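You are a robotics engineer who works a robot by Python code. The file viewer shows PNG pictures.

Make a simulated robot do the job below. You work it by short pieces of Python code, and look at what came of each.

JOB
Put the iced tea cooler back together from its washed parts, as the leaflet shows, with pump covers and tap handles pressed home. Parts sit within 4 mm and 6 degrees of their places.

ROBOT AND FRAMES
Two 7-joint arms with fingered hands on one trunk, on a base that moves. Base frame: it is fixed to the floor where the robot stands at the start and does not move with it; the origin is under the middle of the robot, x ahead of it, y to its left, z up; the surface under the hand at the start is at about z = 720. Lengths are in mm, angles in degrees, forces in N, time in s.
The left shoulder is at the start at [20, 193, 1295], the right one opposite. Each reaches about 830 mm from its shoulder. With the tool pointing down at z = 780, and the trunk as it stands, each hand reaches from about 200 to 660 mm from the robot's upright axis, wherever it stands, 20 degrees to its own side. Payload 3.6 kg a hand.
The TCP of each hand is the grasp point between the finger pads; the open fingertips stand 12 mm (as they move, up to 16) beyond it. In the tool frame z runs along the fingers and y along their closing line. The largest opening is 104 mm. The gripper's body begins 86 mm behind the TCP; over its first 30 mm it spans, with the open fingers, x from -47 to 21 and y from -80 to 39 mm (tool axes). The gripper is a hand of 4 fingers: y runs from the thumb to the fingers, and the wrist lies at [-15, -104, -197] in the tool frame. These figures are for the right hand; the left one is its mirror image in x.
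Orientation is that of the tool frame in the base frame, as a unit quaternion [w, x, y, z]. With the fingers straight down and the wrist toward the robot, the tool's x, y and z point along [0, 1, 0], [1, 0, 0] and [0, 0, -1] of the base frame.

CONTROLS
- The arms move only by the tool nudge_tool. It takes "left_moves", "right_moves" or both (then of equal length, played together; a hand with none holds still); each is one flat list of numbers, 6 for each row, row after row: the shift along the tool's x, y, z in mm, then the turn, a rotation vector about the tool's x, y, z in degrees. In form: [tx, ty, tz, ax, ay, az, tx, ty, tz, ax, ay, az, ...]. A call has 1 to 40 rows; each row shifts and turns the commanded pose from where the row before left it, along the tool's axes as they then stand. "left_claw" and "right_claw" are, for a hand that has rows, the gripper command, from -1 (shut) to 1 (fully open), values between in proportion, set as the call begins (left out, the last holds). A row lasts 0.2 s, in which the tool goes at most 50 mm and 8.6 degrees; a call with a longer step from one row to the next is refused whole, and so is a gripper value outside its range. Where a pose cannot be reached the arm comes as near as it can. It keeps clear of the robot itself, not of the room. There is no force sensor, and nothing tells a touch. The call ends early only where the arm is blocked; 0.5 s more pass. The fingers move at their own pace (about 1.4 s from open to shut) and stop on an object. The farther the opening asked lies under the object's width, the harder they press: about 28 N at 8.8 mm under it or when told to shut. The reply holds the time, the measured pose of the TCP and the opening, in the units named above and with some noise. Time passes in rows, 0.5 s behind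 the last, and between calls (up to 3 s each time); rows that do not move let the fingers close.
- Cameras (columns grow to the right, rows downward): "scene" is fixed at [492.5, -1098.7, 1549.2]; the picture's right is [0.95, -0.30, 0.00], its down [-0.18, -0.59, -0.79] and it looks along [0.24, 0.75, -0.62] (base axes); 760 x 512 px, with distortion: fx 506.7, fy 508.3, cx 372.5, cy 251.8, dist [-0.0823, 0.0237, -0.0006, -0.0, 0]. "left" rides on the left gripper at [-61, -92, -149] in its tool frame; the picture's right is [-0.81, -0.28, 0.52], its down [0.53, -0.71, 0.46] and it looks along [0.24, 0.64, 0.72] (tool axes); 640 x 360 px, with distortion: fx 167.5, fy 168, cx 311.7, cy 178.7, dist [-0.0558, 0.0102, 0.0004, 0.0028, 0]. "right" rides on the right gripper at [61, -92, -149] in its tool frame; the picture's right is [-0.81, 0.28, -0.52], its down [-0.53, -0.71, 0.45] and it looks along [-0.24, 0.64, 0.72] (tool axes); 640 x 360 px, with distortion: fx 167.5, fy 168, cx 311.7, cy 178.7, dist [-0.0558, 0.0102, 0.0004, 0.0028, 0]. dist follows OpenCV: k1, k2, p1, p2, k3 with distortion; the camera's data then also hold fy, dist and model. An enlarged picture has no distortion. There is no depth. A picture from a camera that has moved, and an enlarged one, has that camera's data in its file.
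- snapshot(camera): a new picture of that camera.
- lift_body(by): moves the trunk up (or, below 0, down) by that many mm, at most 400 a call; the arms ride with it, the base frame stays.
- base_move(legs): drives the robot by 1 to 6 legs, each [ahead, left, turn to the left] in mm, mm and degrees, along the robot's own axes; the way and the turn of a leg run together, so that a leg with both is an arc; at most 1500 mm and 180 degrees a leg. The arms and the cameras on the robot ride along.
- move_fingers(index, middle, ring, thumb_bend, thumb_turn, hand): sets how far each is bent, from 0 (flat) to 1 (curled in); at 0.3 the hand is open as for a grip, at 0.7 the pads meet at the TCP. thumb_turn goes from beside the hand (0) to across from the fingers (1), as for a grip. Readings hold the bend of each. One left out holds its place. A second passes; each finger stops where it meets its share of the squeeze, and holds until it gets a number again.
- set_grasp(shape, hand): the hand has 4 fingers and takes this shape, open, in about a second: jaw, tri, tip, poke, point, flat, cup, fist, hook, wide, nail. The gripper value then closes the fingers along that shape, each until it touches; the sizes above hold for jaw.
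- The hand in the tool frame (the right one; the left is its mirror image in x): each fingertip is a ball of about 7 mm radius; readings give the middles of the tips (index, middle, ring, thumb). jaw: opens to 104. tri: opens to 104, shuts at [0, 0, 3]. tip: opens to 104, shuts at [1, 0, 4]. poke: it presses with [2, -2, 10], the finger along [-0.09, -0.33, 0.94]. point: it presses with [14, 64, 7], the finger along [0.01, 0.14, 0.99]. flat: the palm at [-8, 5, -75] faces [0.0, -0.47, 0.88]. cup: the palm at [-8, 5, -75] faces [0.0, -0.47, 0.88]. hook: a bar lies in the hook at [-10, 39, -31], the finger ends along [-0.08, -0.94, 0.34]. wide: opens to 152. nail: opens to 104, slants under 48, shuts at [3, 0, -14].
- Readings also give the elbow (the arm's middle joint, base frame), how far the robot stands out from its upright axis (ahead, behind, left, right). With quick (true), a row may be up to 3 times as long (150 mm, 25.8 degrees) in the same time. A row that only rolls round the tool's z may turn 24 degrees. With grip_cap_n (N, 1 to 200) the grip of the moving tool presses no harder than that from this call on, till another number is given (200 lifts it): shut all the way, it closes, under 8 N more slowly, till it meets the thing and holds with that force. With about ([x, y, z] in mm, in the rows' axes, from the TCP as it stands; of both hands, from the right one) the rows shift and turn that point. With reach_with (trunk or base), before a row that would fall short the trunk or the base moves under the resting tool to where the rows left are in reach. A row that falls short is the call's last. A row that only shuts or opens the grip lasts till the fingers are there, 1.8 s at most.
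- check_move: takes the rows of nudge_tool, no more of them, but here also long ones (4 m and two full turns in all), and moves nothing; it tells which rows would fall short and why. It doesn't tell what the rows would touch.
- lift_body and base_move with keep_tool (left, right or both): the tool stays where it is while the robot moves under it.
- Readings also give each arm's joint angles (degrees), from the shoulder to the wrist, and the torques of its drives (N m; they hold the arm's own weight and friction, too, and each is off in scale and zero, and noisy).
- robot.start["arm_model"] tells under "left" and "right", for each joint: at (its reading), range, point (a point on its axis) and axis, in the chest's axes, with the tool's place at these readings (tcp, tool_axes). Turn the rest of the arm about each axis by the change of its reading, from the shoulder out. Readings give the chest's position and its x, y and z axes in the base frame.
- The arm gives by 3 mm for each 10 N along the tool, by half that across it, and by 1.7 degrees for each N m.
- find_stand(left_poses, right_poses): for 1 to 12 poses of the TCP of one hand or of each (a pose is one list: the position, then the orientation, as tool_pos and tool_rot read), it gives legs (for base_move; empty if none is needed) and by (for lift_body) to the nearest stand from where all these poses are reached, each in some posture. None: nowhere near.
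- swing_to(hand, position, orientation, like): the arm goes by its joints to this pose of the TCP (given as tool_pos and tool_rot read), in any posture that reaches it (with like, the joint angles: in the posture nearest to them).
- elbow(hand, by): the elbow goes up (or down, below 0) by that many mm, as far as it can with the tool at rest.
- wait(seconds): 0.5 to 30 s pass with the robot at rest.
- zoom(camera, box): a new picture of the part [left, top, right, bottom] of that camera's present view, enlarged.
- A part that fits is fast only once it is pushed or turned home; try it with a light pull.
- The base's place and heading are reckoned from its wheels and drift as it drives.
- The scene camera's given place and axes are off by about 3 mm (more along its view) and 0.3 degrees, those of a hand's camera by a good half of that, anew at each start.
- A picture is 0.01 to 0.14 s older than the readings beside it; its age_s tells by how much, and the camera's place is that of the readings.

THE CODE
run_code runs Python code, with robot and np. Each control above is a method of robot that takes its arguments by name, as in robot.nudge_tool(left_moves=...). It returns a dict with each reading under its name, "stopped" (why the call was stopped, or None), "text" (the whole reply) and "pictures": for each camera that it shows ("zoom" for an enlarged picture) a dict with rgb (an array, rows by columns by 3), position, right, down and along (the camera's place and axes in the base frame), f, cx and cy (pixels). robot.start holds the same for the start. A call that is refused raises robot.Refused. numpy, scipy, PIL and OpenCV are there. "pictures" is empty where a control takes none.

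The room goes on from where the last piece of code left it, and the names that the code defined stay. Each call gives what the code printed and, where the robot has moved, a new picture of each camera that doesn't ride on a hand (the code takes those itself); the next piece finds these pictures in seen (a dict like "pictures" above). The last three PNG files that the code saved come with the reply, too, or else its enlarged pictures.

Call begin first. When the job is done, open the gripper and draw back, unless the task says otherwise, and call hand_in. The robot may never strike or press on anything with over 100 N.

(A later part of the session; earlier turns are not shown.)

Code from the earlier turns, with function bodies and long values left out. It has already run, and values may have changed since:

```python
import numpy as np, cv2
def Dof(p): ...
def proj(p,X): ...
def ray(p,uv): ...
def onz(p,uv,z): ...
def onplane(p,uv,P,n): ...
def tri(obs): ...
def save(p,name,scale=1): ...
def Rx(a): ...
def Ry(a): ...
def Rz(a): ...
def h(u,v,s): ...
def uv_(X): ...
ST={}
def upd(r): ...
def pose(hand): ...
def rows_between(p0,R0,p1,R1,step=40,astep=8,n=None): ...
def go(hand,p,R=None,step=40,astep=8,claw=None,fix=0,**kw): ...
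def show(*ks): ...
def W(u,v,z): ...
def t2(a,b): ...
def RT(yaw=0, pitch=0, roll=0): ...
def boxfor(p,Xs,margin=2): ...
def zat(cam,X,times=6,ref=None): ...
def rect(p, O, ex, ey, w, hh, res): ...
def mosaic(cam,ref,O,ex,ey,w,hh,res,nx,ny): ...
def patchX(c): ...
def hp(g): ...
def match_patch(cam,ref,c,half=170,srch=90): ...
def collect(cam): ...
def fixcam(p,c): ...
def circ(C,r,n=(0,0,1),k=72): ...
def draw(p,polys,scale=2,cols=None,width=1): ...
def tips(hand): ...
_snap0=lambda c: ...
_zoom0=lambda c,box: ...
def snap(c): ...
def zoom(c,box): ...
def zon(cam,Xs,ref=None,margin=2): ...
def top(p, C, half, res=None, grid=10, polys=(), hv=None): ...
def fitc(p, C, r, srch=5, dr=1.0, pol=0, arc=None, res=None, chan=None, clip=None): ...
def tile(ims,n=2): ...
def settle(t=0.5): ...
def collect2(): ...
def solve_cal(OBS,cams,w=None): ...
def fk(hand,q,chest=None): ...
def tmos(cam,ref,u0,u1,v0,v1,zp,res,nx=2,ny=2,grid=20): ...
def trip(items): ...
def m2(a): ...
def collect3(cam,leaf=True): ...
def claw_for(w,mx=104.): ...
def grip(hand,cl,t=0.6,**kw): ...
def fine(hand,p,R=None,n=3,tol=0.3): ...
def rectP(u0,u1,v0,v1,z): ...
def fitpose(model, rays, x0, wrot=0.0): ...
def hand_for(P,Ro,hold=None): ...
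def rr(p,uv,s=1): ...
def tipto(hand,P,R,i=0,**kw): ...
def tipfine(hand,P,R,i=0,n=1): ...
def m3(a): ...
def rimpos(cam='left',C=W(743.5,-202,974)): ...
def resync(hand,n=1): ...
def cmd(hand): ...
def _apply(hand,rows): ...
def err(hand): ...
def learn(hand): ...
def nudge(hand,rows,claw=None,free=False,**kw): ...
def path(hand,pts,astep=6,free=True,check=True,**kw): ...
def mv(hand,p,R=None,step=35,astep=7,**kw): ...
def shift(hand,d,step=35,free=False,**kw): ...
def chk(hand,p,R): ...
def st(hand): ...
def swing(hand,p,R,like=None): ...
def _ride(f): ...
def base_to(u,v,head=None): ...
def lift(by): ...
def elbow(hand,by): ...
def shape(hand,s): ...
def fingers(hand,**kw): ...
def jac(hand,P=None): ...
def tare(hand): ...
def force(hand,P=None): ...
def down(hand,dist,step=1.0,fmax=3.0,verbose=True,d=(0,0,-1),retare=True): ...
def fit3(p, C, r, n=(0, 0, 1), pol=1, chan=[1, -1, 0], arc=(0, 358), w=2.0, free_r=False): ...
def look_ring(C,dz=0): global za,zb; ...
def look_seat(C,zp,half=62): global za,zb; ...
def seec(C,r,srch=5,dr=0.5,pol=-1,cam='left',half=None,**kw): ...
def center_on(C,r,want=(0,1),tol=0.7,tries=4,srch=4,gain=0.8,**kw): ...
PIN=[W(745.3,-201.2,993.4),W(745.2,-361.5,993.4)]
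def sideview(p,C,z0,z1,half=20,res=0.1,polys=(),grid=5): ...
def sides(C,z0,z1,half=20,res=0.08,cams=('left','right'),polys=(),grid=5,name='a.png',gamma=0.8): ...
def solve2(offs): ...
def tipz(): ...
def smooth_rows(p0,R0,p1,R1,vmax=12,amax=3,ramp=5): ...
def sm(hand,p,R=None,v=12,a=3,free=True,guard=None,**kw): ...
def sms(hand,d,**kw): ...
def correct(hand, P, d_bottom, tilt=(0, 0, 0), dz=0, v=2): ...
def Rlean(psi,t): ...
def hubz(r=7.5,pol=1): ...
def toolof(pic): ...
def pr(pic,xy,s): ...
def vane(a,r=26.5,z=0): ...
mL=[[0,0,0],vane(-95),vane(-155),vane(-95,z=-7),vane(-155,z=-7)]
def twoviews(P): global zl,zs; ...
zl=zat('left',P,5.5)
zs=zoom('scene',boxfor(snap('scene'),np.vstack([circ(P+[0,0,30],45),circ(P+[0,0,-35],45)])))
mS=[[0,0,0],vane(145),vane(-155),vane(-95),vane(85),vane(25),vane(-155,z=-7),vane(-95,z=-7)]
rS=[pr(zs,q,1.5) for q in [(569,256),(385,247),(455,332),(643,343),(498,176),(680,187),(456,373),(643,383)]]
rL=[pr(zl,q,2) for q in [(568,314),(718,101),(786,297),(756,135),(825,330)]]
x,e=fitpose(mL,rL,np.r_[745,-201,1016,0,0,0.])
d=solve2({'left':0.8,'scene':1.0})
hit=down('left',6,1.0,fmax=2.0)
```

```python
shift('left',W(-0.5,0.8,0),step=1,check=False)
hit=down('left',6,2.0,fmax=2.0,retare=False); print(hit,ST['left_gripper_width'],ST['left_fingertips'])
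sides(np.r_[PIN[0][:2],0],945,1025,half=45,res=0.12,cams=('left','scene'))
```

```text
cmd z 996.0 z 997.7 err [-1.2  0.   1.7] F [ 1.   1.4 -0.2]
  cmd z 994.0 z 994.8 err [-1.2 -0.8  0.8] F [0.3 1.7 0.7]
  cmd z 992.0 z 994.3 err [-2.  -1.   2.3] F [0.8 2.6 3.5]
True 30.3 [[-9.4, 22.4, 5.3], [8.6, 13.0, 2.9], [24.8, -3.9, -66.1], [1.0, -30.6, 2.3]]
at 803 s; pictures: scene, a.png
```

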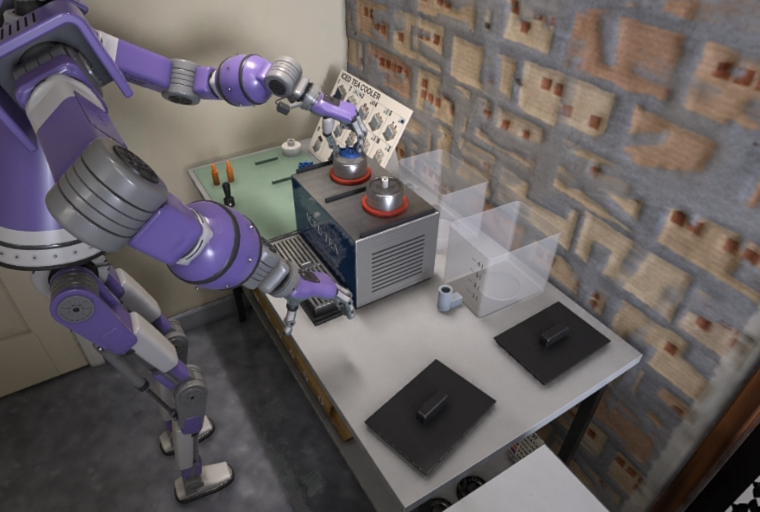

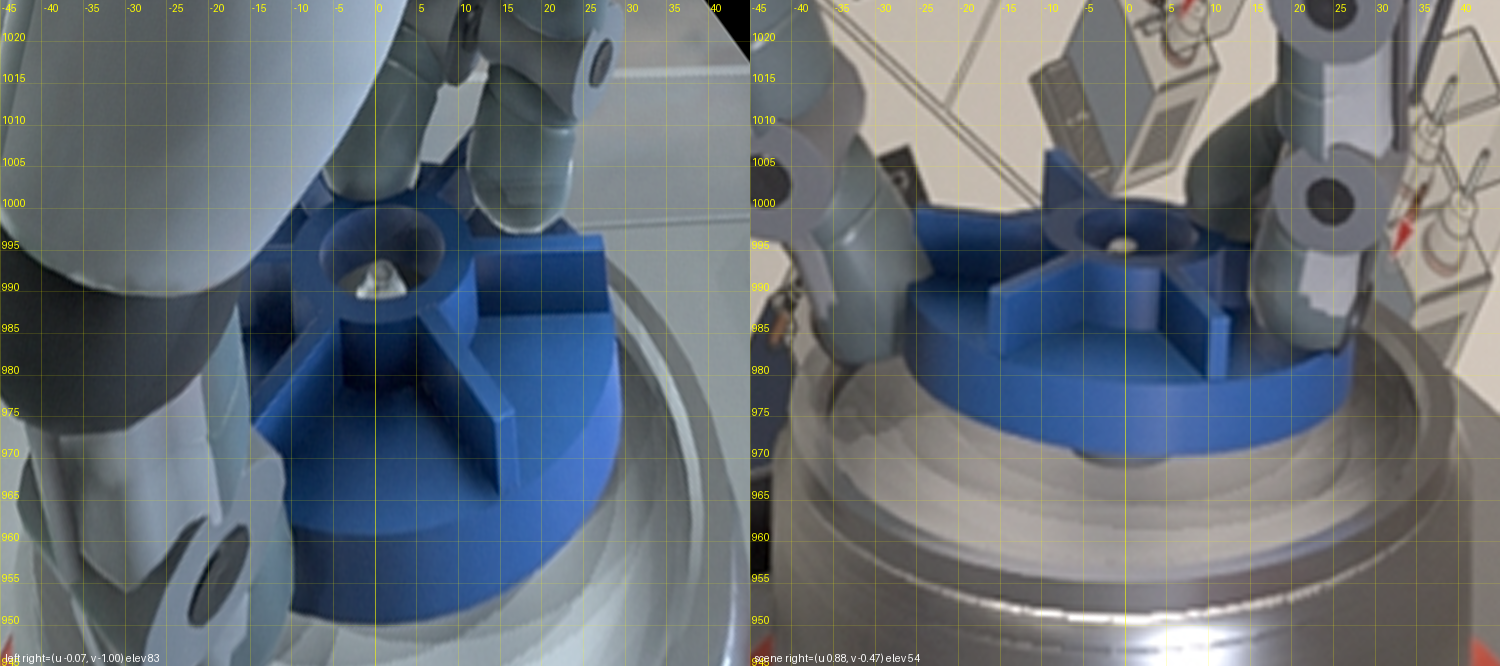

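```python
grip('left',claw_for(66),t=1.0); print(ST['left_gripper_width'])
shift('left',[0,0,25],step=6); 
sides(np.r_[PIN[0][:2],0],945,1025,half=45,res=0.12,cams=('left','scene'))
```

```text
grip 64.0 [[-8.6, 39.7, 3.9], [8.6, 40.4, 4.4], [24.6, -6.8, -55.6], [0.0, -39.5, 2.6]]
64.0
at 807 s; pictures: scene, a.png
```

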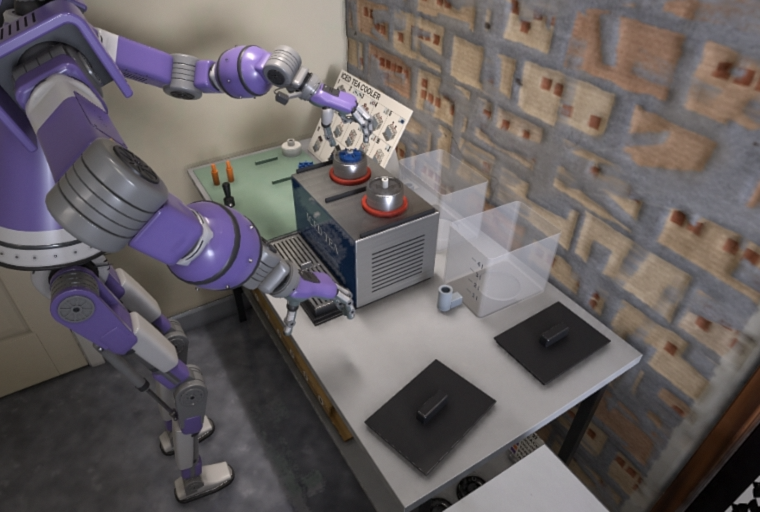

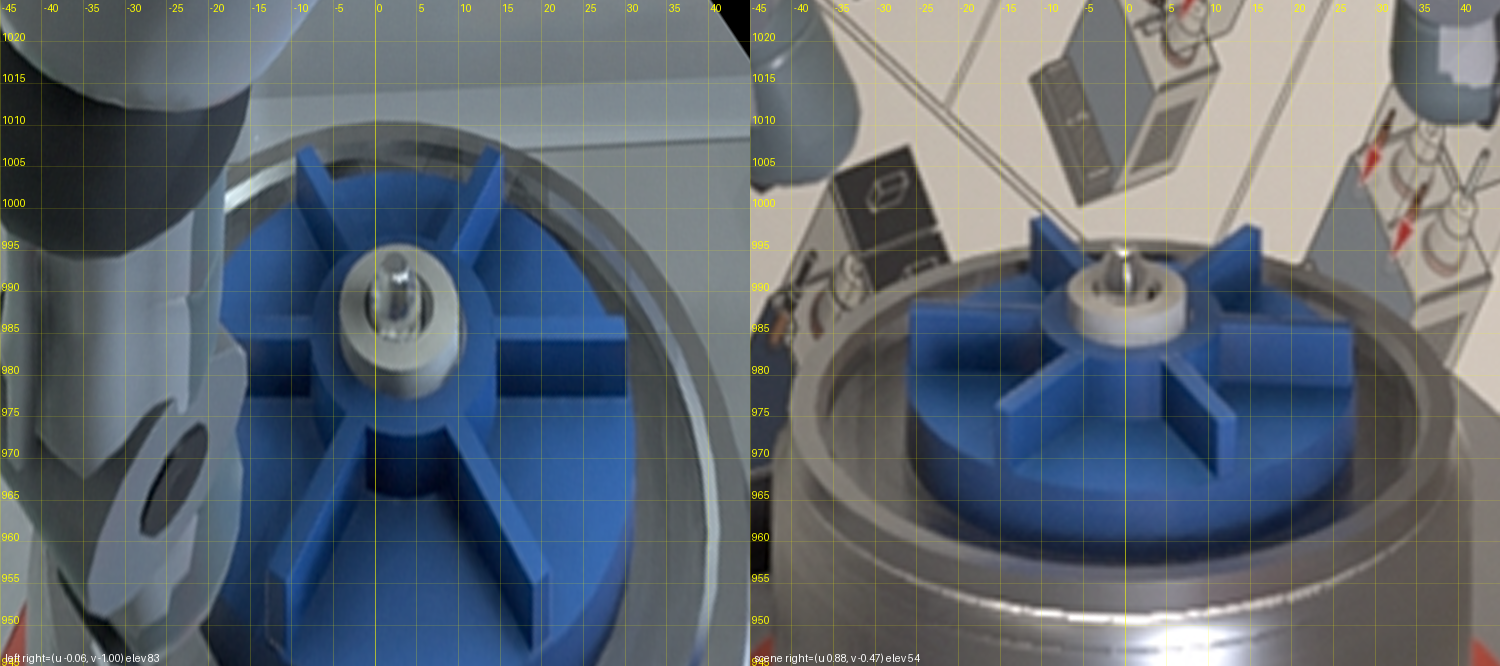

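```python
path('left',[(cmd('left')[0]+[0,0,25],None,15),(W(640,130,1030),RT(-10),30)]); st('left')
lift(-110); st('left'); st('right')
print(ST.get('stands out', [k for k in ST if 'out' in k]))
for yaw in [20,0,-20]:
    print(yaw,chk('left',W(808.7,225,736),RT(yaw,1.3))[:300])
P=W(808.7,225,740)
zs=zat('scene',P,6); save(top(zs,P,60,0.2),'a.png')
```

```text
left [ 636.   130.9 1032.6] err [-3.6  0.9  2.4] [-0.1  0.1 -0.1] w 67.8 q [ 50  65 -39 115  54 -67  32] elb [ 299  326 1192]
chest [ 221.5 -142.6 1181.5]
left [638.4 129.3 922.8] err [0. 0. 0.] [0. 0. 0.] w 67.8 q [ 49  67 -21 126  53 -73  33] elb [ 314  332 1059]
right [ 478.1 -540.6  740.1] err [0. 0. 0.] [0. 0. 0.] w 103.9 q [ 26  97 -61 121 -22 -27 113] elb [ 252 -649 1185]
[541.0, 260.0, 553.0, 570.0]
20 every row is in reach
left fingertips at the last pose, as now bent (base frame): [[772.0, 423.0, 731.0], [762.0, 438.0, 731.0], [713.0, 425.0, 790.0], [699.0, 386.0, 730.0]]
0 every row is in reach
left fingertips at the last pose, as now bent (base frame): [[775.0, 409.0, 731.0], [770.0, 427.0, 731.0], [720.0, 431.0, 790.0], [694.0, 399.0, 730.0]]
-20 every row is in reach
left fingertips at the last pose, as now bent (base frame): [[772.0, 395.0, 731.0], [774.0, 413.0, 731.0], [728.0, 434.0, 790.0], [693.0, 413.0, 730.0]]
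at 812 s; pictures: scene, a.png
```

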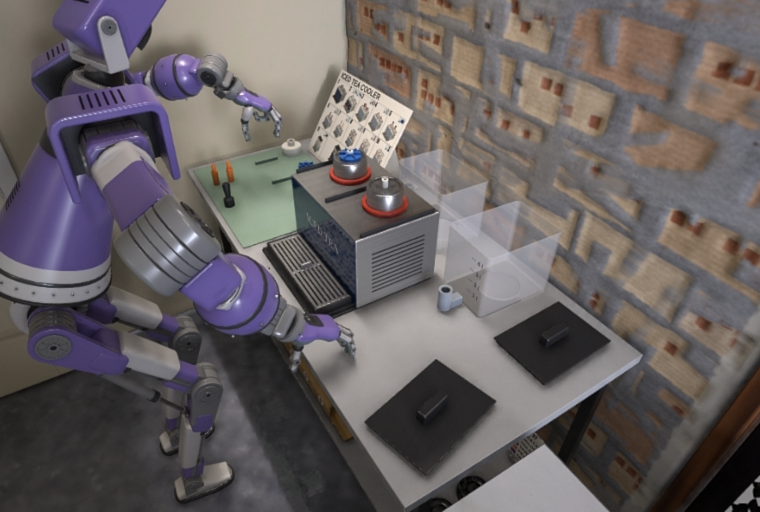

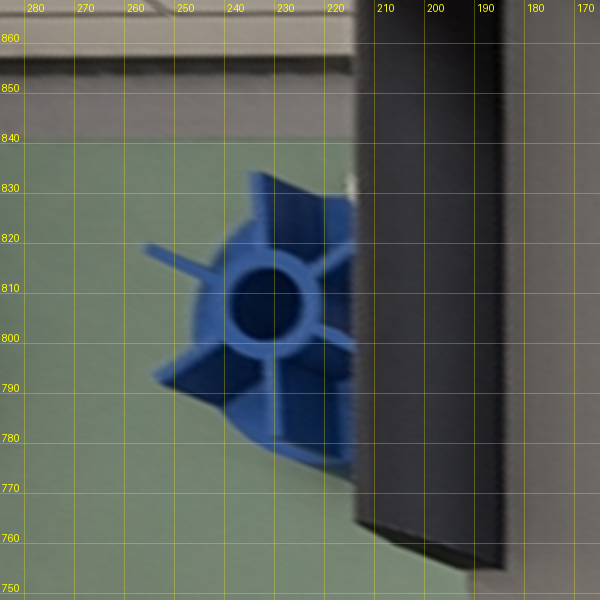

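```python
shift('right',[0,0,110],step=25); st('right')
for yaw in [-56,-40,64,50]:
    print(yaw,chk('left',W(705,183,742),RT(yaw,0))[:200].replace('\n',' '))
Rk=RT(4,1.3)
grip('left',claw_for(72))
path('left',[(W(800,231,880),Rk,25),(W(807,231,775),Rk,15)]); st('left')
c,im=seec(W(808,231,740),7.5,srch=6,dr=0.4,pol=1,chan=[0,0,1],half=40); save(im,'a.png')
```

```text
right [ 475.4 -540.   847.8] err [-2.7  0.6 -2.3] [-0.1  0.1 -0. ] w 103.9 q [ 32 118 -61 135 -17 -22 119] elb [ 241 -622 1295]
-56 every row is in reach left fingertips at the last pose, as now bent (base frame): [[666.0, 310.0, 736.0], [678.0, 323.0, 736.0], [654.0, 366.0, 796.0], [612.0, 371.0, 737.0]]
-40 every row is in reach left fingertips at the last pose, as now bent (base frame): [[674.0, 318.0, 736.0], [682.0, 334.0, 736.0], [647.0, 369.0, 796.0], [606.0, 362.0, 737.0]]
64 every row is in reach left fingertips at the last pose, as now bent (base frame): [[660.0, 380.0, 736.0], [642.0, 384.0, 736.0], [617.0, 342.0, 796.0], [634.0, 303.0, 737.0]]
50 every row is in reach left fingertips at the last pose, as now bent (base frame): [[668.0, 375.0, 736.0], [652.0, 383.0, 736.0], [617.0, 348.0, 796.0], [624.0, 307.0, 737.0]]
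grip 72.8 [[-8.9, 42.8, 3.2], [9.2, 42.5, 3.5], [24.6, -6.8, -55.6], [-0.6, -44.2, 3.2]]
left [805.4 228.1 773.4] err [-0.8 -1.5 -0.8] [-0.  -0.   0.1] w 72.8 q [ 65  40 -30  66  41 -52  12] elb [405 241 991]
seen [807.4 224.9 740. ] 7.47 0.83 in tool [-3.3  1.  33.4]
at 819 s; pictures: scene, a.png
```

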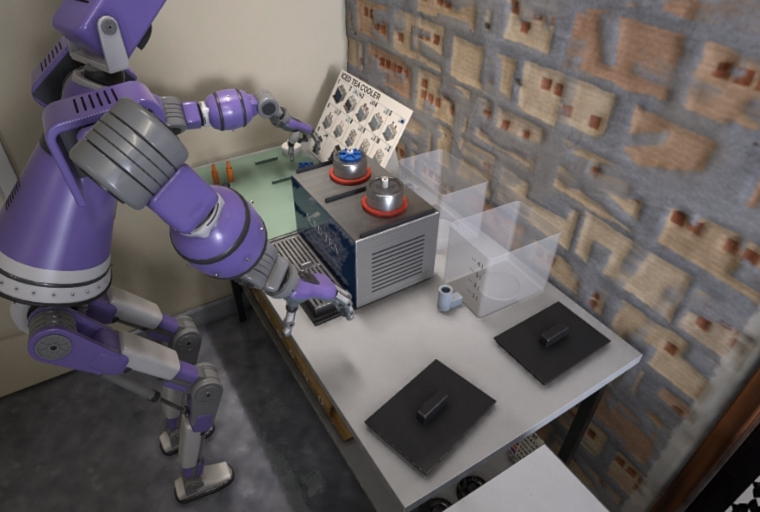

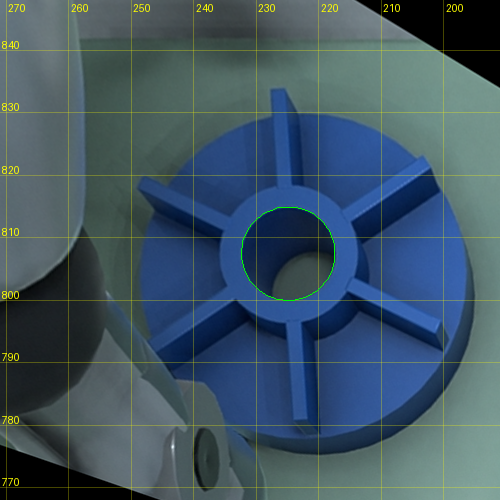

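```python
def seec(C,r,srch=5,dr=0.5,pol=-1,cam='left',half=None,**kw):
    zz=zon(cam,circ(C,(half or r+srch+3))); c,r_,s=fitc(zz,C,r,srch,dr,pol=pol,**kw)
    p,R=toolof(zz) if cam!='scene' else pose('left'); global INT; INT=R.T@(c-p)
    print('seen',uv_(c),round(r_,2),round(s,2),'in tool',INT)
    hf=half or r+srch+3
    return c,top(zz,C,hf,2*hf/500,5 if hf<30 else 10,[circ(c,r_)])
def center_on(C,r,want=(0,1),tol=0.7,tries=4,srch=4,gain=0.8,hand='left',**kw):
    for k in range(tries+1):
        c,im=seec(C,r,srch,cam=hand,**kw); p,R=cmd(hand); t=INT; e=np.array([t[0]-want[0],t[1]-want[1],0])
        if np.linalg.norm(e)<tol or k==tries: return c,im
        d=R@e*gain; d[2]=0; shift(hand,d,step=1.0,check=False); C=c
def hubz(r=7.5,pol=1,zt=-3.5):
    ref=snap('left'); p,R=toolof(ref); zz=zat('left',p,6,ref); p,R=toolof(zz); C=p+R@np.array([0,0,zt]); c,r_,s=fitc(zz,C,r,6,0.4,pol=pol,chan=[0,0,1]); print(ST['left_gripper_width'],'hub in tool',R.T@(c-p),round(r_,2),round(s,2)); return zz['rgb'][:,140:520]
path('left',[(W(807.2,226.0,760),Rk,8),(W(807.2,226.0,744),Rk,5)])
c,im=center_on(W(807.4,225,740),7.5,want=(0,-1),dr=0.4,pol=1,chan=[0,0,1],half=40)
hit=down('left',14,1.0,fmax=8.0); print(hit, tips('left')[:,2])
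save(tile([im,tipz()],2),'a.png')
```

```text
seen [809.  225.5 740. ] 7.49 0.75 in tool [-1.2  2.2  3.4]
seen [809.  224.7 740. ] 7.45 0.75 in tool [-1.  -1.4  1.4]
seen [809.  224.5 740. ] 7.44 0.75 in tool [ 0.2 -1.6  2.3]
  cmd z 743.1 z 741.8 err [ 1.5  0.2 -1.3] F [-1.3  0.4  1.1]
  cmd z 742.1 z 742.4 err [0.  0.7 0.3] F [-1.2 -0.   0.7]
  cmd z 741.1 z 740.5 err [ 0.6  1.2 -0.6] F [-1.5  0.4  1.3]
  cmd z 740.1 z 739.7 err [ 0.3  1.4 -0.4] F [-1.2  0.5  0.9]
  cmd z 739.1 z 736.9 err [ 0.1  2.5 -2.2] F [-1.2  0.7  0.9]
  cmd z 738.1 z 736.8 err [ 0.3  2.5 -1.3] F [-0.6  0.2  0.5]
  cmd z 737.1 z 736.9 err [ 0.1 -0.4 -0.2] F [0.1 0.7 1.6]
  cmd z 736.1 z 737.4 err [0.7 1.  1.3] F [-2.6  0.3  4.8]
  cmd z 735.1 z 737.7 err [1.  0.9 2.6] F [-1.   0.4  3.9]
  cmd z 734.1 z 737.6 err [1.3 1.1 3.5] F [-2.3  0.4  6.4]
  cmd z 733.1 z 736.4 err [0.8 0.2 3.3] F [-3.6  0.3  8.6]
True [733.9 733.6 791.9 733.7]
at 827 s; pictures: scene, a.png
```

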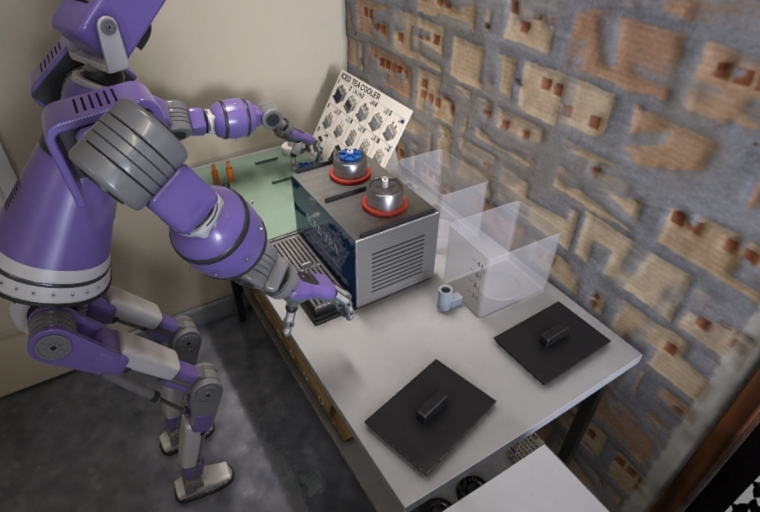

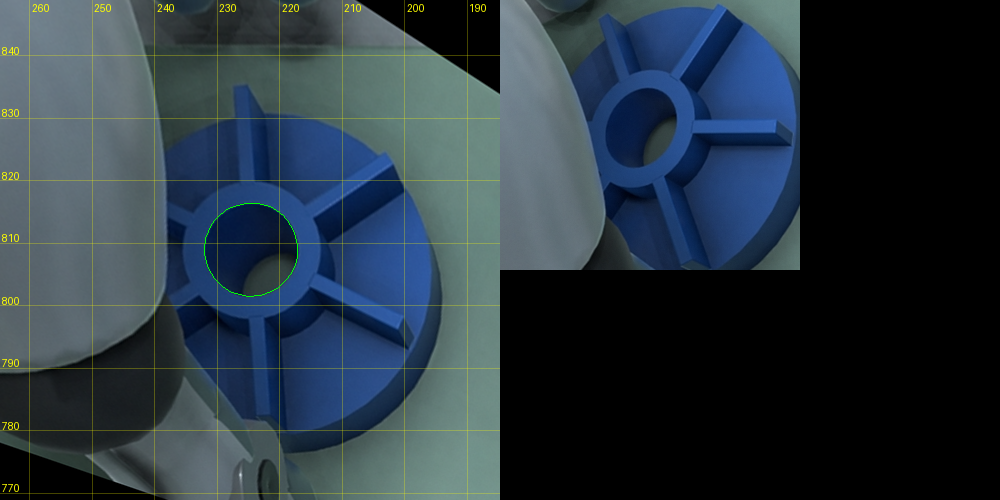

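```python
grip('left',-1,t=1.6,grip_cap_n=14); print(uv_(force('left')))
im0=hubz()
shift('left',[0,0,8],step=1.5,check=False); print(ST['left_gripper_width'],ST['left_fingertips'])
shift('left',[0,0,10],step=2.5,check=False); print(ST['left_gripper_width'],ST['left_fingertips']); st('left')
im1=hubz(); save(tile([im0,im1],2),'a.png',1.5)
```

```text
grip 42.3 [[-9.6, 21.5, 4.3], [8.6, 28.6, 2.0], [25.2, -6.5, -63.3], [0.5, -34.8, 2.9]]
[-4.6 -0.5  9.5]
42.3 hub in tool [ 6.  -1.  -3.6] 7.47 0.58
39.9 [[-9.6, 23.5, 5.2], [9.2, 27.7, 2.7], [24.7, -4.0, -64.9], [0.0, -33.4, 3.2]]
38.7 [[-9.2, 18.1, 5.0], [9.2, 30.3, 3.0], [25.1, -4.9, -65.6], [-1.5, -31.2, 2.9]]
left [810.2 224.5 749.2] err [ 0.6 -0.1 -1.9] [-0.1  0.1  0.1] w 38.7 q [ 65  38 -30  62  40 -49  10] elb [413 229 982]
38.7 hub in tool [ 3.3  0.4 -3.5] 7.19 0.57
at 833 s; pictures: scene, a.png
```

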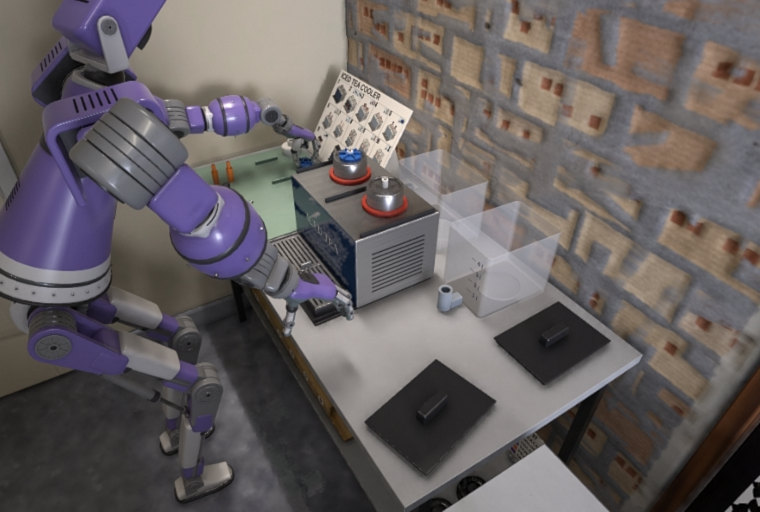

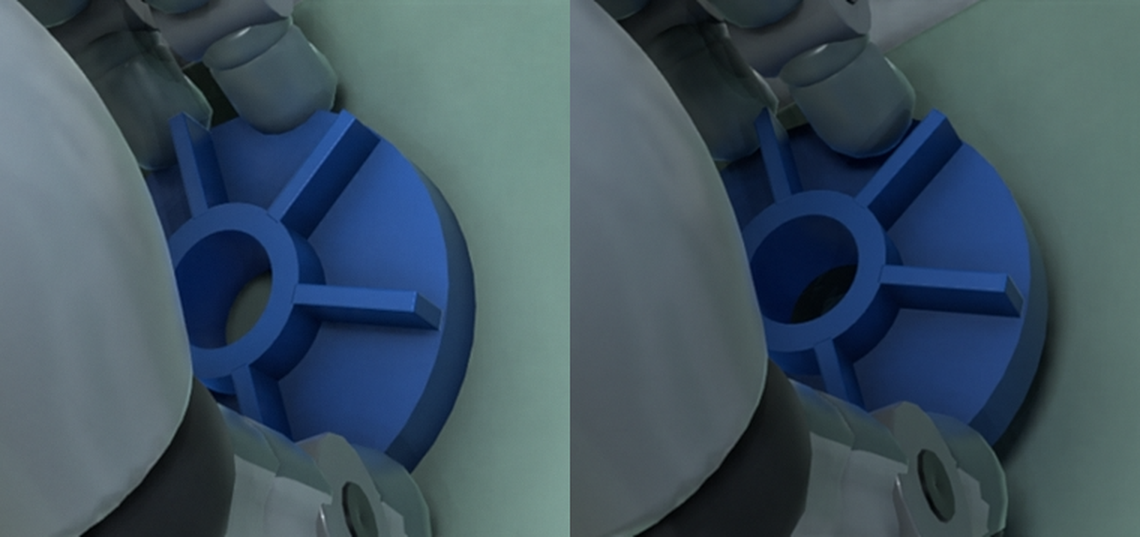

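```python
sm('left',W(750,250,749),v=12,free=False); print(ST['left_gripper_width'],ST['left_fingertips'])
im0=hubz()
hit=down('left',12,2.0,fmax=3.0); print(hit)
grip('left',claw_for(72),t=1.0)
shift('left',[0,0,8],step=4)
c,im=seec(W(750,253,740),7.5,srch=10,dr=0.4,pol=1,chan=[0,0,1],half=40)
save(tile([im0,im],2),'a.png',1.2)
```

```text
38.3 [[-9.2, 18.1, 5.0], [9.2, 30.3, 3.0], [25.1, -4.9, -65.6], [-0.3, -31.3, 3.5]]
38.3 hub in tool [ 4.   0.7 -3.5] 7.15 0.55
  cmd z 747.0 z 747.0 err [-0.8  2.1  0. ] F [ 0.1 -0.1 -0.2]
  cmd z 745.0 z 743.3 err [-0.5  1.5 -1.7] F [ 0.2 -0.5  0.1]
  cmd z 743.0 z 743.0 err [1.6 3.8 0. ] F [ 0.7 -0.5  1.5]
  cmd z 741.0 z 742.4 err [1.6 2.1 1.4] F [-0.  -0.7  6.2]
True
grip 73.0 [[-8.8, 42.5, 3.8], [9.1, 43.5, 3.8], [24.5, -7.1, -55.1], [-0.3, -46.1, 3.1]]
seen [746.9 250.5 740. ] 7.09 0.2 in tool [-0.7 -2.8  6.4]
at 842 s; pictures: scene, a.png
```

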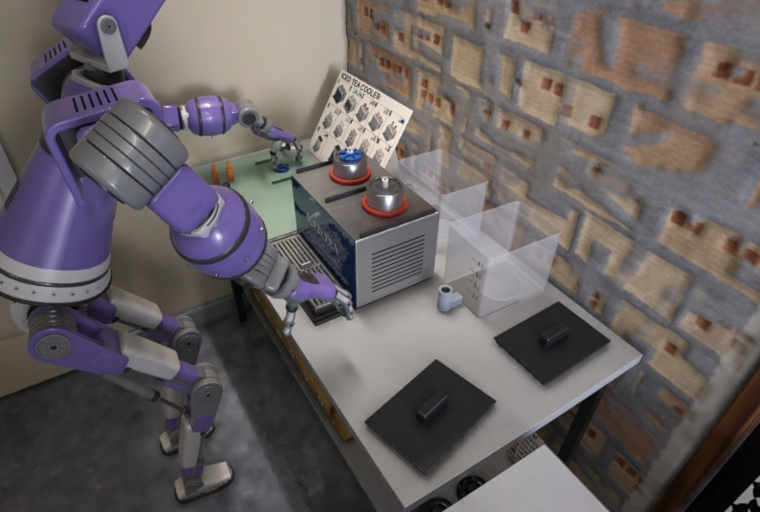

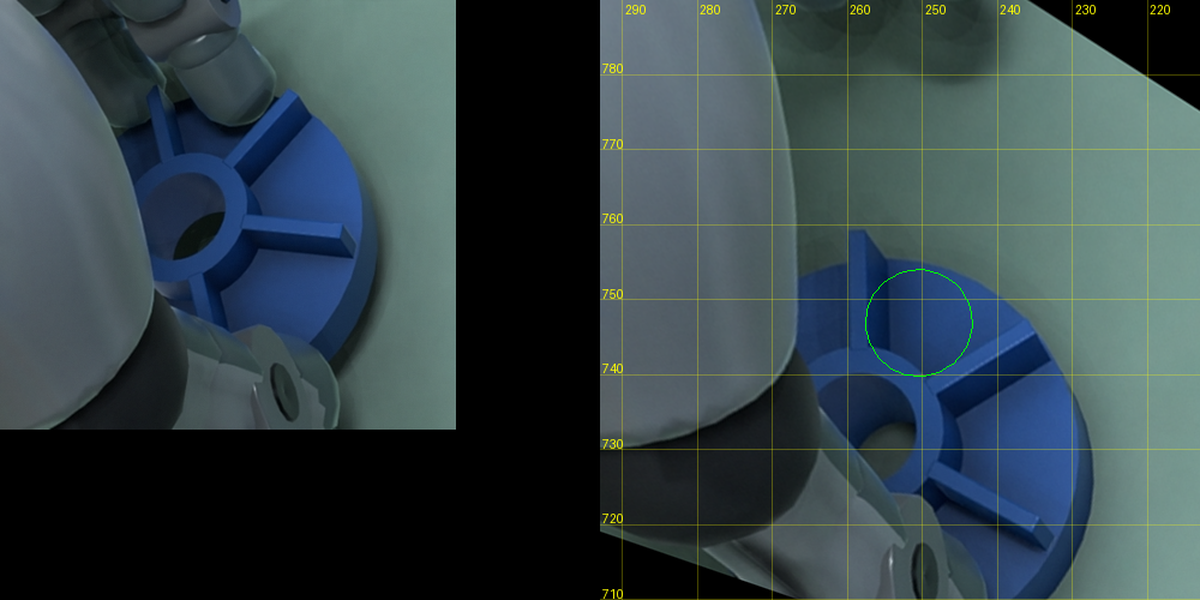

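```python
shift('left',[0,0,14],step=5)
Rk=RT(0.3,1.3)
path('left',[(W(733.5,258.3,762),Rk,8)])
c,im=center_on(W(733,258.3,740),7.5,want=(0,-1),srch=6,tries=1,dr=0.4,pol=1,chan=[0,0,1],half=40)
grip('left',claw_for(68))
shift('left',[0,0,742-cmd('left')[0][2]],step=5)
c,im=center_on(c,7.5,want=(0,-1),dr=0.4,pol=1,chan=[0,0,1],half=40)
hit=down('left',14,1.5,fmax=8.0); print(hit, tips('left')[:,2])
c,im=seec(c,7.5,dr=0.4,pol=1,chan=[0,0,1],half=40)
save(im,'a.png')
```

```text
seen [732.9 258.9 740. ] 7.44 0.76 in tool [-1.2 -0.6 19.3]
seen [732.4 258.5 740. ] 7.44 0.77 in tool [-1.7 -1.4 19.1]
grip 69.2 [[-8.9, 41.0, 4.8], [9.0, 41.6, 3.8], [24.5, -7.1, -55.1], [-0.2, -42.0, 2.8]]
seen [733.1 259.6 740. ] 7.47 0.68 in tool [ 0.5 -1.8  0.8]
seen [731.7 258.6 740. ] 7.45 0.7 in tool [ 0.1 -1.4 -0. ]
  cmd z 740.5 z 739.4 err [ 2.9  1.6 -1.1] F [ 0.2 -0.5  0.2]
  cmd z 739.0 z 738.5 err [ 1.3  2.  -0.5] F [-0.9 -0.4  1.6]
  cmd z 737.5 z 737.5 err [0.9 1.2 0. ] F [ 0.6 -0.3  0.7]
  cmd z 736.0 z 737.3 err [-0.2  1.8  1.3] F [-0.2 -0.9  3.4]
  cmd z 734.5 z 736.4 err [1.6 2.4 1.9] F [-1.1 -0.7  6.6]
  cmd z 733.0 z 736.6 err [1.8 2.1 3.6] F [-1.7 -0.5  9.3]
True [732.6 733.5 791.5 732.5]
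seen [732.1 258.9 740. ] 7.47 0.69 in tool [-0.2 -1.7 -3.7]
at 852 s; pictures: scene, a.png
```

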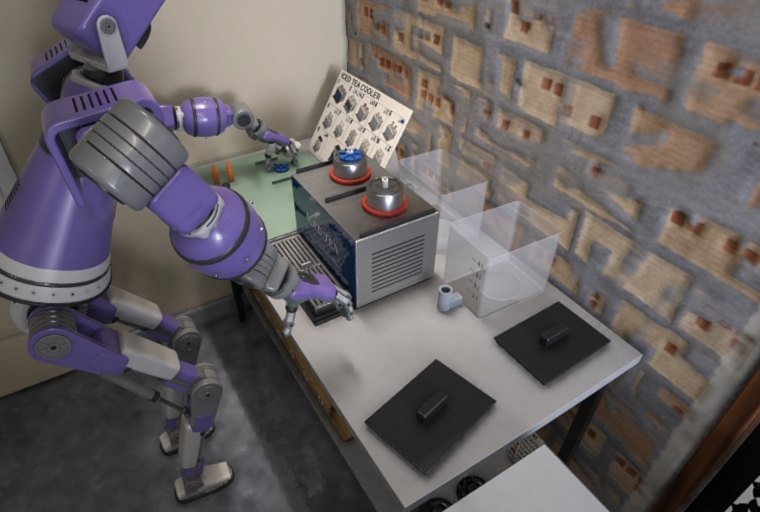

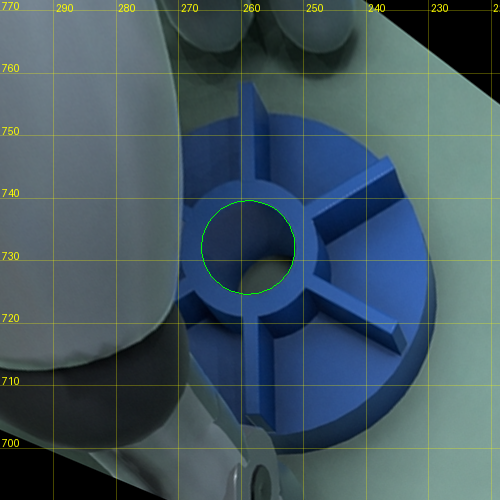

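```python
grip('left',-1,t=1.6,grip_cap_n=14); print(uv_(force('left')))
im0=hubz()
shift('left',[0,0,8],step=2,check=False); print(ST['left_gripper_width'],ST['left_fingertips'])
shift('left',[0,0,12],step=3,check=False); print(ST['left_gripper_width'],ST['left_fingertips']); st('left')
im1=hubz(); save(tile([im0,im1],2),'a.png',1.5)
sides(pose('left')[0],720,780,half=45,res=0.15,cams=('left','scene'),name='b.png')
```

```text
grip 42.3 [[-9.2, 22.8, 3.5], [8.7, 22.4, 3.8], [25.4, -6.8, -61.3], [-0.1, -38.4, 2.7]]
[-5.1 -0.8 10. ]
42.3 hub in tool [-0.3 -4.1 -3.5] 7.51 0.73
41.1 [[-8.8, 24.2, 4.6], [8.7, 22.4, 3.8], [24.4, -5.2, -64.7], [0.0, -37.9, 3.3]]
41.1 [[-8.8, 24.2, 4.6], [8.7, 22.4, 3.8], [24.4, -5.2, -64.7], [0.0, -37.9, 3.3]]
left [733.5 260.7 752.4] err [ 0.2  2.4 -0.6] [-0.1 -0.   0. ] w 41.1 q [ 50  52 -27  79  49 -46  10] elb [338 287 995]
41.1 hub in tool [-0.6 -3.8 -3.6] 7.49 0.68
at 856 s; pictures: scene, a.png, b.png
```

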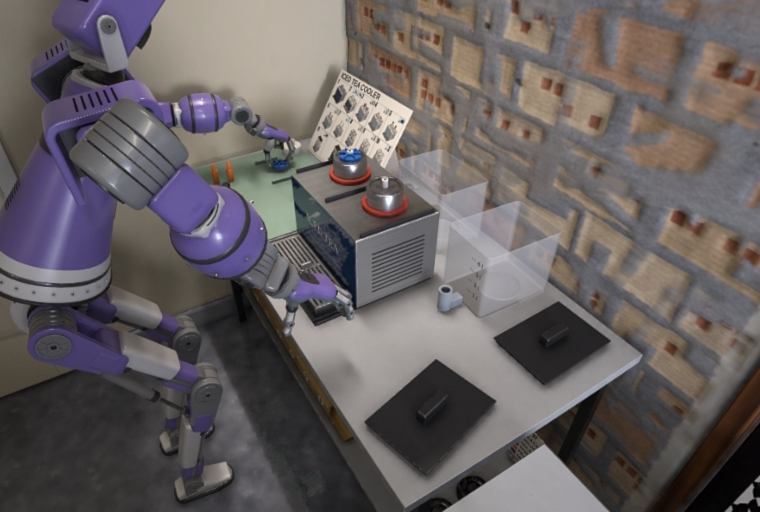

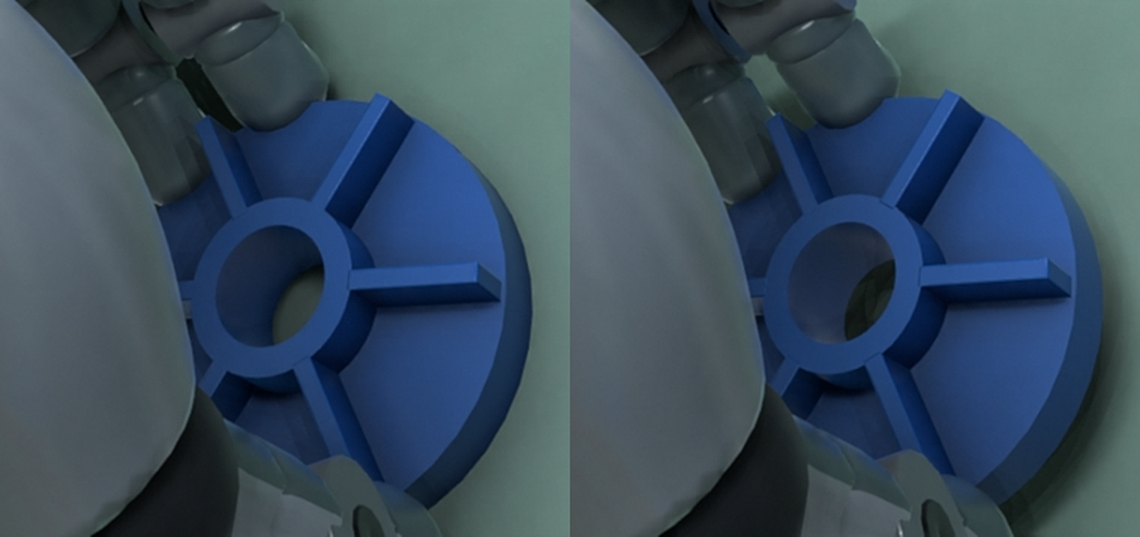

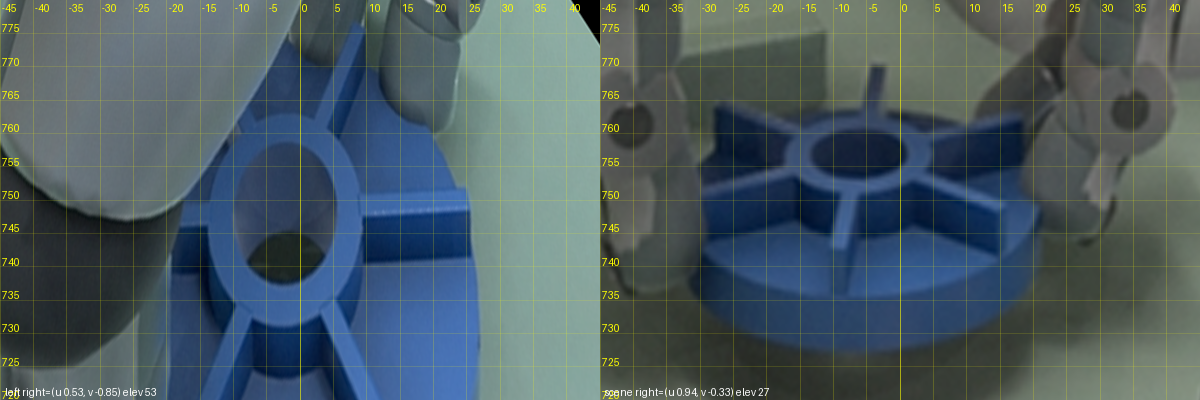

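```python
Rk=RT(-50,1.3); hub=np.array([-0.6,-3.8,0])
Tt=W(705,183.3,0); pt=Tt-Rk@hub; pt[2]=753.5
sm('left',pt,Rk,v=10,a=3.5,guard=38); st('left')
p,R=pose('left'); 
zz=zon('left',circ(np.r_[Tt[:2],745],60)); p,R=toolof(zz); Ch=p+R@np.array([-0.6,-3.8,-3.5]); c,r_,s=fitc(zz,Ch,7.5,4,0.4,pol=1,chan=[0,0,1]); print(uv_(c),s)
save(top(zz,np.r_[Tt[:2],735],60,0.17,10,[circ(np.r_[c[:2],735],27),circ(np.r_[c[:2],735],0.5)]),'a.png')
```

```text
left [707.9 183.  754.1] err [-0.   1.8  0.5] [ 0.2 -0.   0.1] w 41.0 q [ 56  49 -31  72  86 -58 -55] elb [365 276 996]
[705.9 186.7 756.8] 0.4862326372145473
at 861 s; pictures: scene, a.png
```

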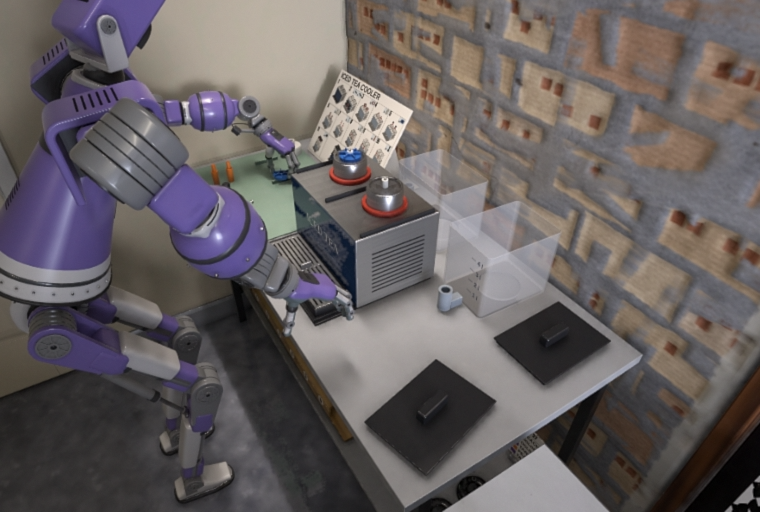

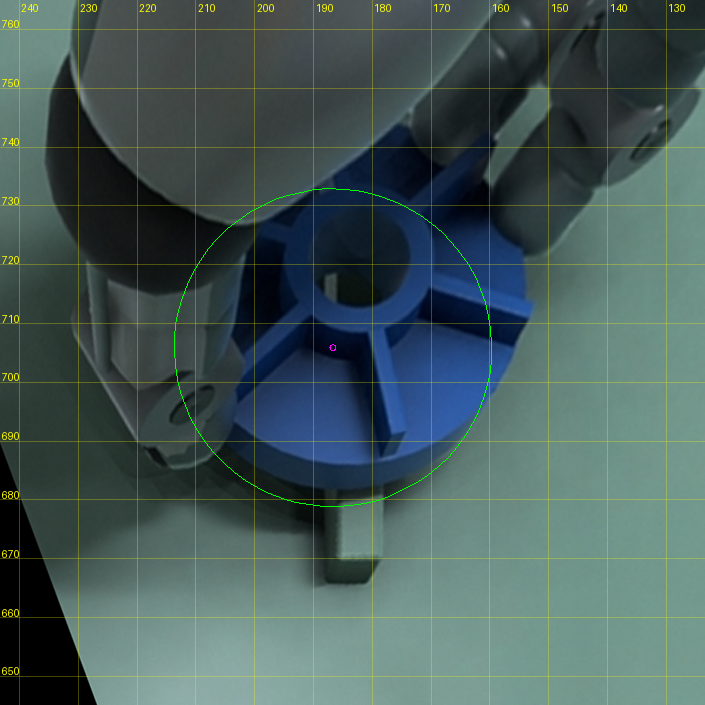

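```python
shift('left',W(0,-4.3,-3),step=1.5,check=False)
hit=down('left',8,1.0,fmax=1.5); print(hit,ST['left_gripper_width'],ST['left_fingertips'])
def barview():
    zz=zon('left',circ(np.r_[Tt[:2],745],60)); c,r_,s=fitc(zz,W(705,183,750),7.5,6,0.4,pol=1,chan=[0,0,1]); p,R=toolof(zz); print(uv_(c),s,'in tool',R.T@(c-p))
    return c,top(zz,np.r_[Tt[:2],735],60,0.17,10,[circ(np.r_[c[:2],735],27),circ(np.r_[c[:2],735],0.5)])
c,im=barview(); save(im,'a.png')
```

```text
cmd z 749.6 z 749.0 err [ 1.7  2.2 -0.6] F [ 0.7 -0.   0.6]
  cmd z 748.6 z 748.6 err [ 0.2  1.  -0. ] F [ 1.2 -0.1  1.6]
True 40.9 [[-8.8, 24.8, 4.9], [9.6, 23.2, 3.5], [24.9, -4.0, -65.3], [0.6, -37.1, 3.0]]
[706.6 180.2 750. ] 0.5527176974255655 in tool [ 0.7 -1.6 -1.6]
at 863 s; pictures: scene, a.png
```

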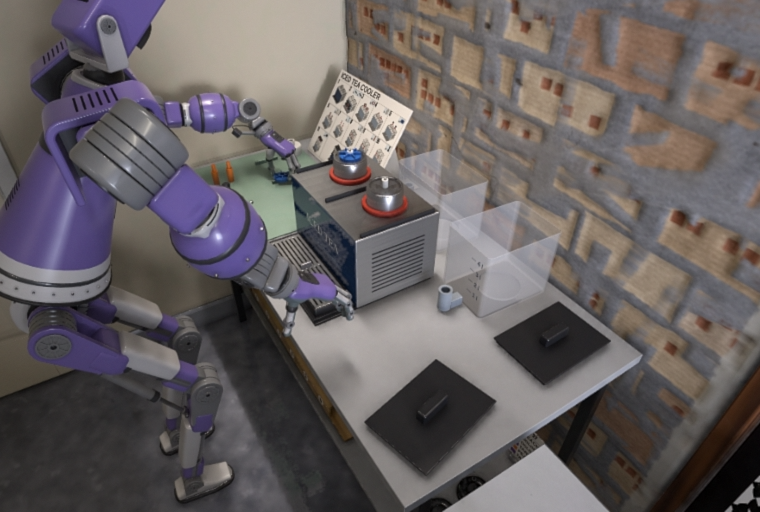

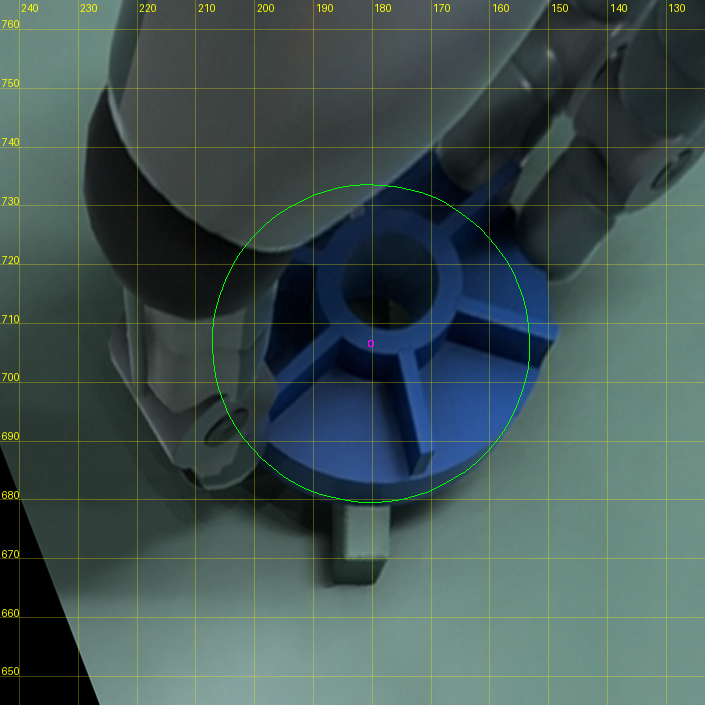

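```python
shift('left',W(0,0.5,-0.7),step=1,check=False)
grip('left',claw_for(66),t=1.2)
c,im=barview(); save(im,'a.png')
sides(np.r_[Tt[:2],0],715,775,half=45,res=0.15,cams=('left','scene'),name='b.png')
```

```text
grip 64.4 [[-9.1, 39.9, 3.3], [9.0, 40.2, 4.6], [24.8, -6.5, -55.8], [-0.4, -41.3, 3.0]]
[706.7 180.1 750. ] 0.6015493213864027 in tool [ 0.4 -1.7 -3.7]
at 866 s; pictures: scene, a.png, b.png
```

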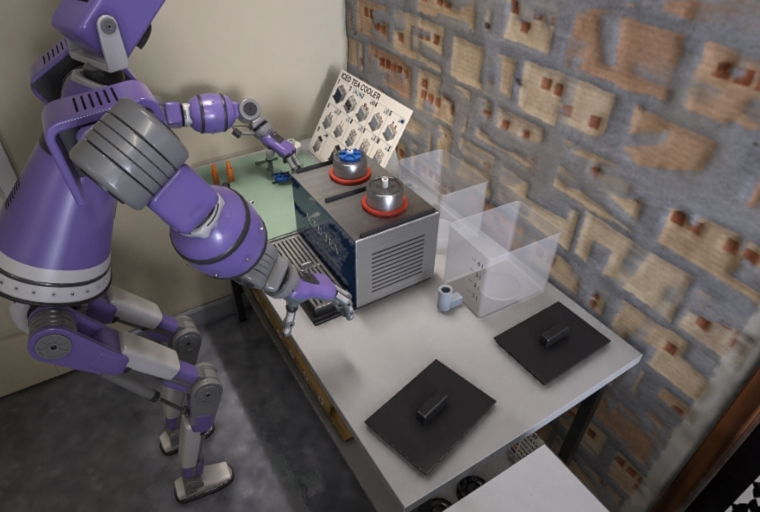

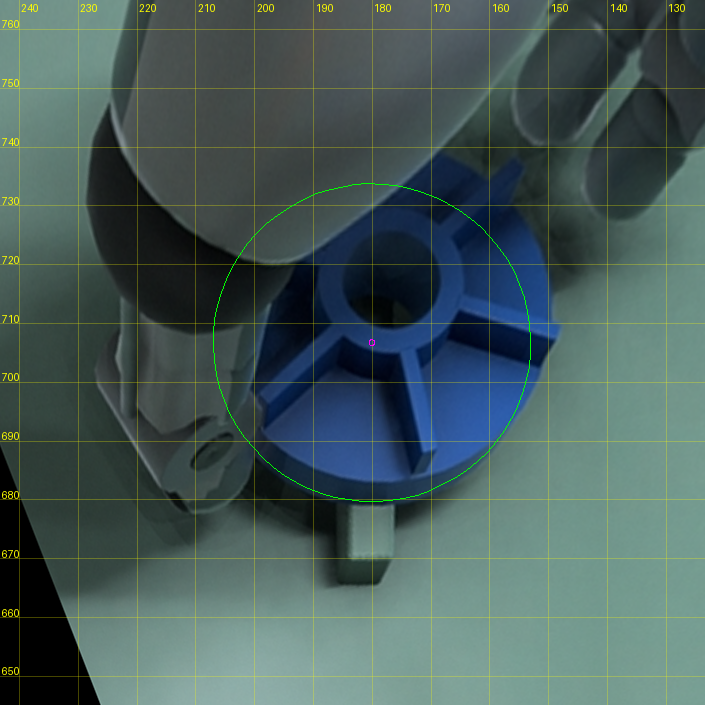

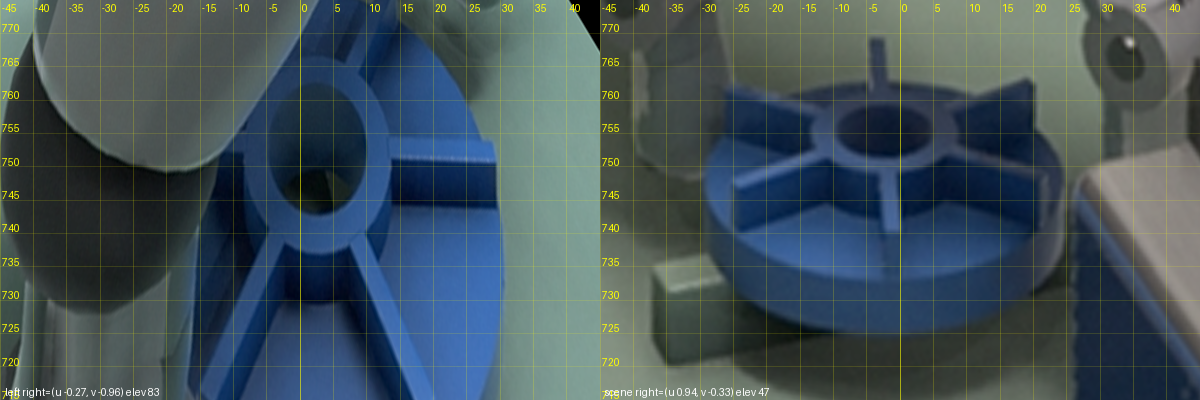

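```python
print(cmd('left')[0][2],pose('left')[0][2])
shift('left',[0,0,741.2-cmd('left')[0][2]],step=1.5,check=False); st('left'); tare('left')
grip('left',-1,t=1.8,grip_cap_n=10); print(uv_(force('left')))
im0=hubz(zt=-9)
shift('left',[0,0,12],step=2.5,check=False); print(ST['left_gripper_width'],ST['left_fingertips']); st('left')
p0,R0=cmd('left')
sm('left',p0+W(0,40,4),v=15,guard=36); sm('left',p0+W(-10,70,0),v=15,guard=36); print(ST['left_gripper_width'],ST['left_fingertips'])
settle(8); print(ST['left_gripper_width'],ST['left_fingertips'])
im1=hubz(zt=-9); save(tile([im0,im1],2),'a.png',1.5)
sides(pose('left')[0],720,780,half=45,res=0.15,cams=('left','scene'),name='b.png')
```

```text
747.9199999999996 746.6
left [709.  178.4 741. ] err [ 1.1  1.  -0.2] [0.1 0.1 0.1] w 64.4 q [ 56  48 -32  70  85 -57 -56] elb [367 269 990]
grip 46.1 [[-9.2, 30.0, 4.4], [7.8, 28.5, 4.1], [25.2, -3.9, -65.3], [0.1, -31.7, 3.9]]
[-0.1  0.2 -0.2]
46.1 hub in tool [ 0.1  4.9 -8.9] 7.61 0.53
46.1 [[-9.2, 30.0, 4.4], [7.8, 28.5, 4.1], [25.2, -3.9, -65.3], [0.1, -31.7, 3.9]]
left [709.7 180.5 753.2] err [1.8 3.1 0. ] [ 0.3 -0.   0.1] w 46.1 q [ 57  50 -33  72  86 -57 -55] elb [363 276 998]
45.9 [[-9.2, 30.0, 4.4], [7.8, 28.5, 4.1], [25.2, -3.9, -65.3], [0.1, -31.7, 3.9]]
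45.9 [[-9.2, 30.0, 4.4], [7.8, 28.5, 4.1], [25.2, -3.9, -65.3], [0.1, -31.7, 3.9]]
45.9 hub in tool [ 0.5  5.  -8.9] 7.54 0.5
at 883 s; pictures: scene, a.png, b.png
```

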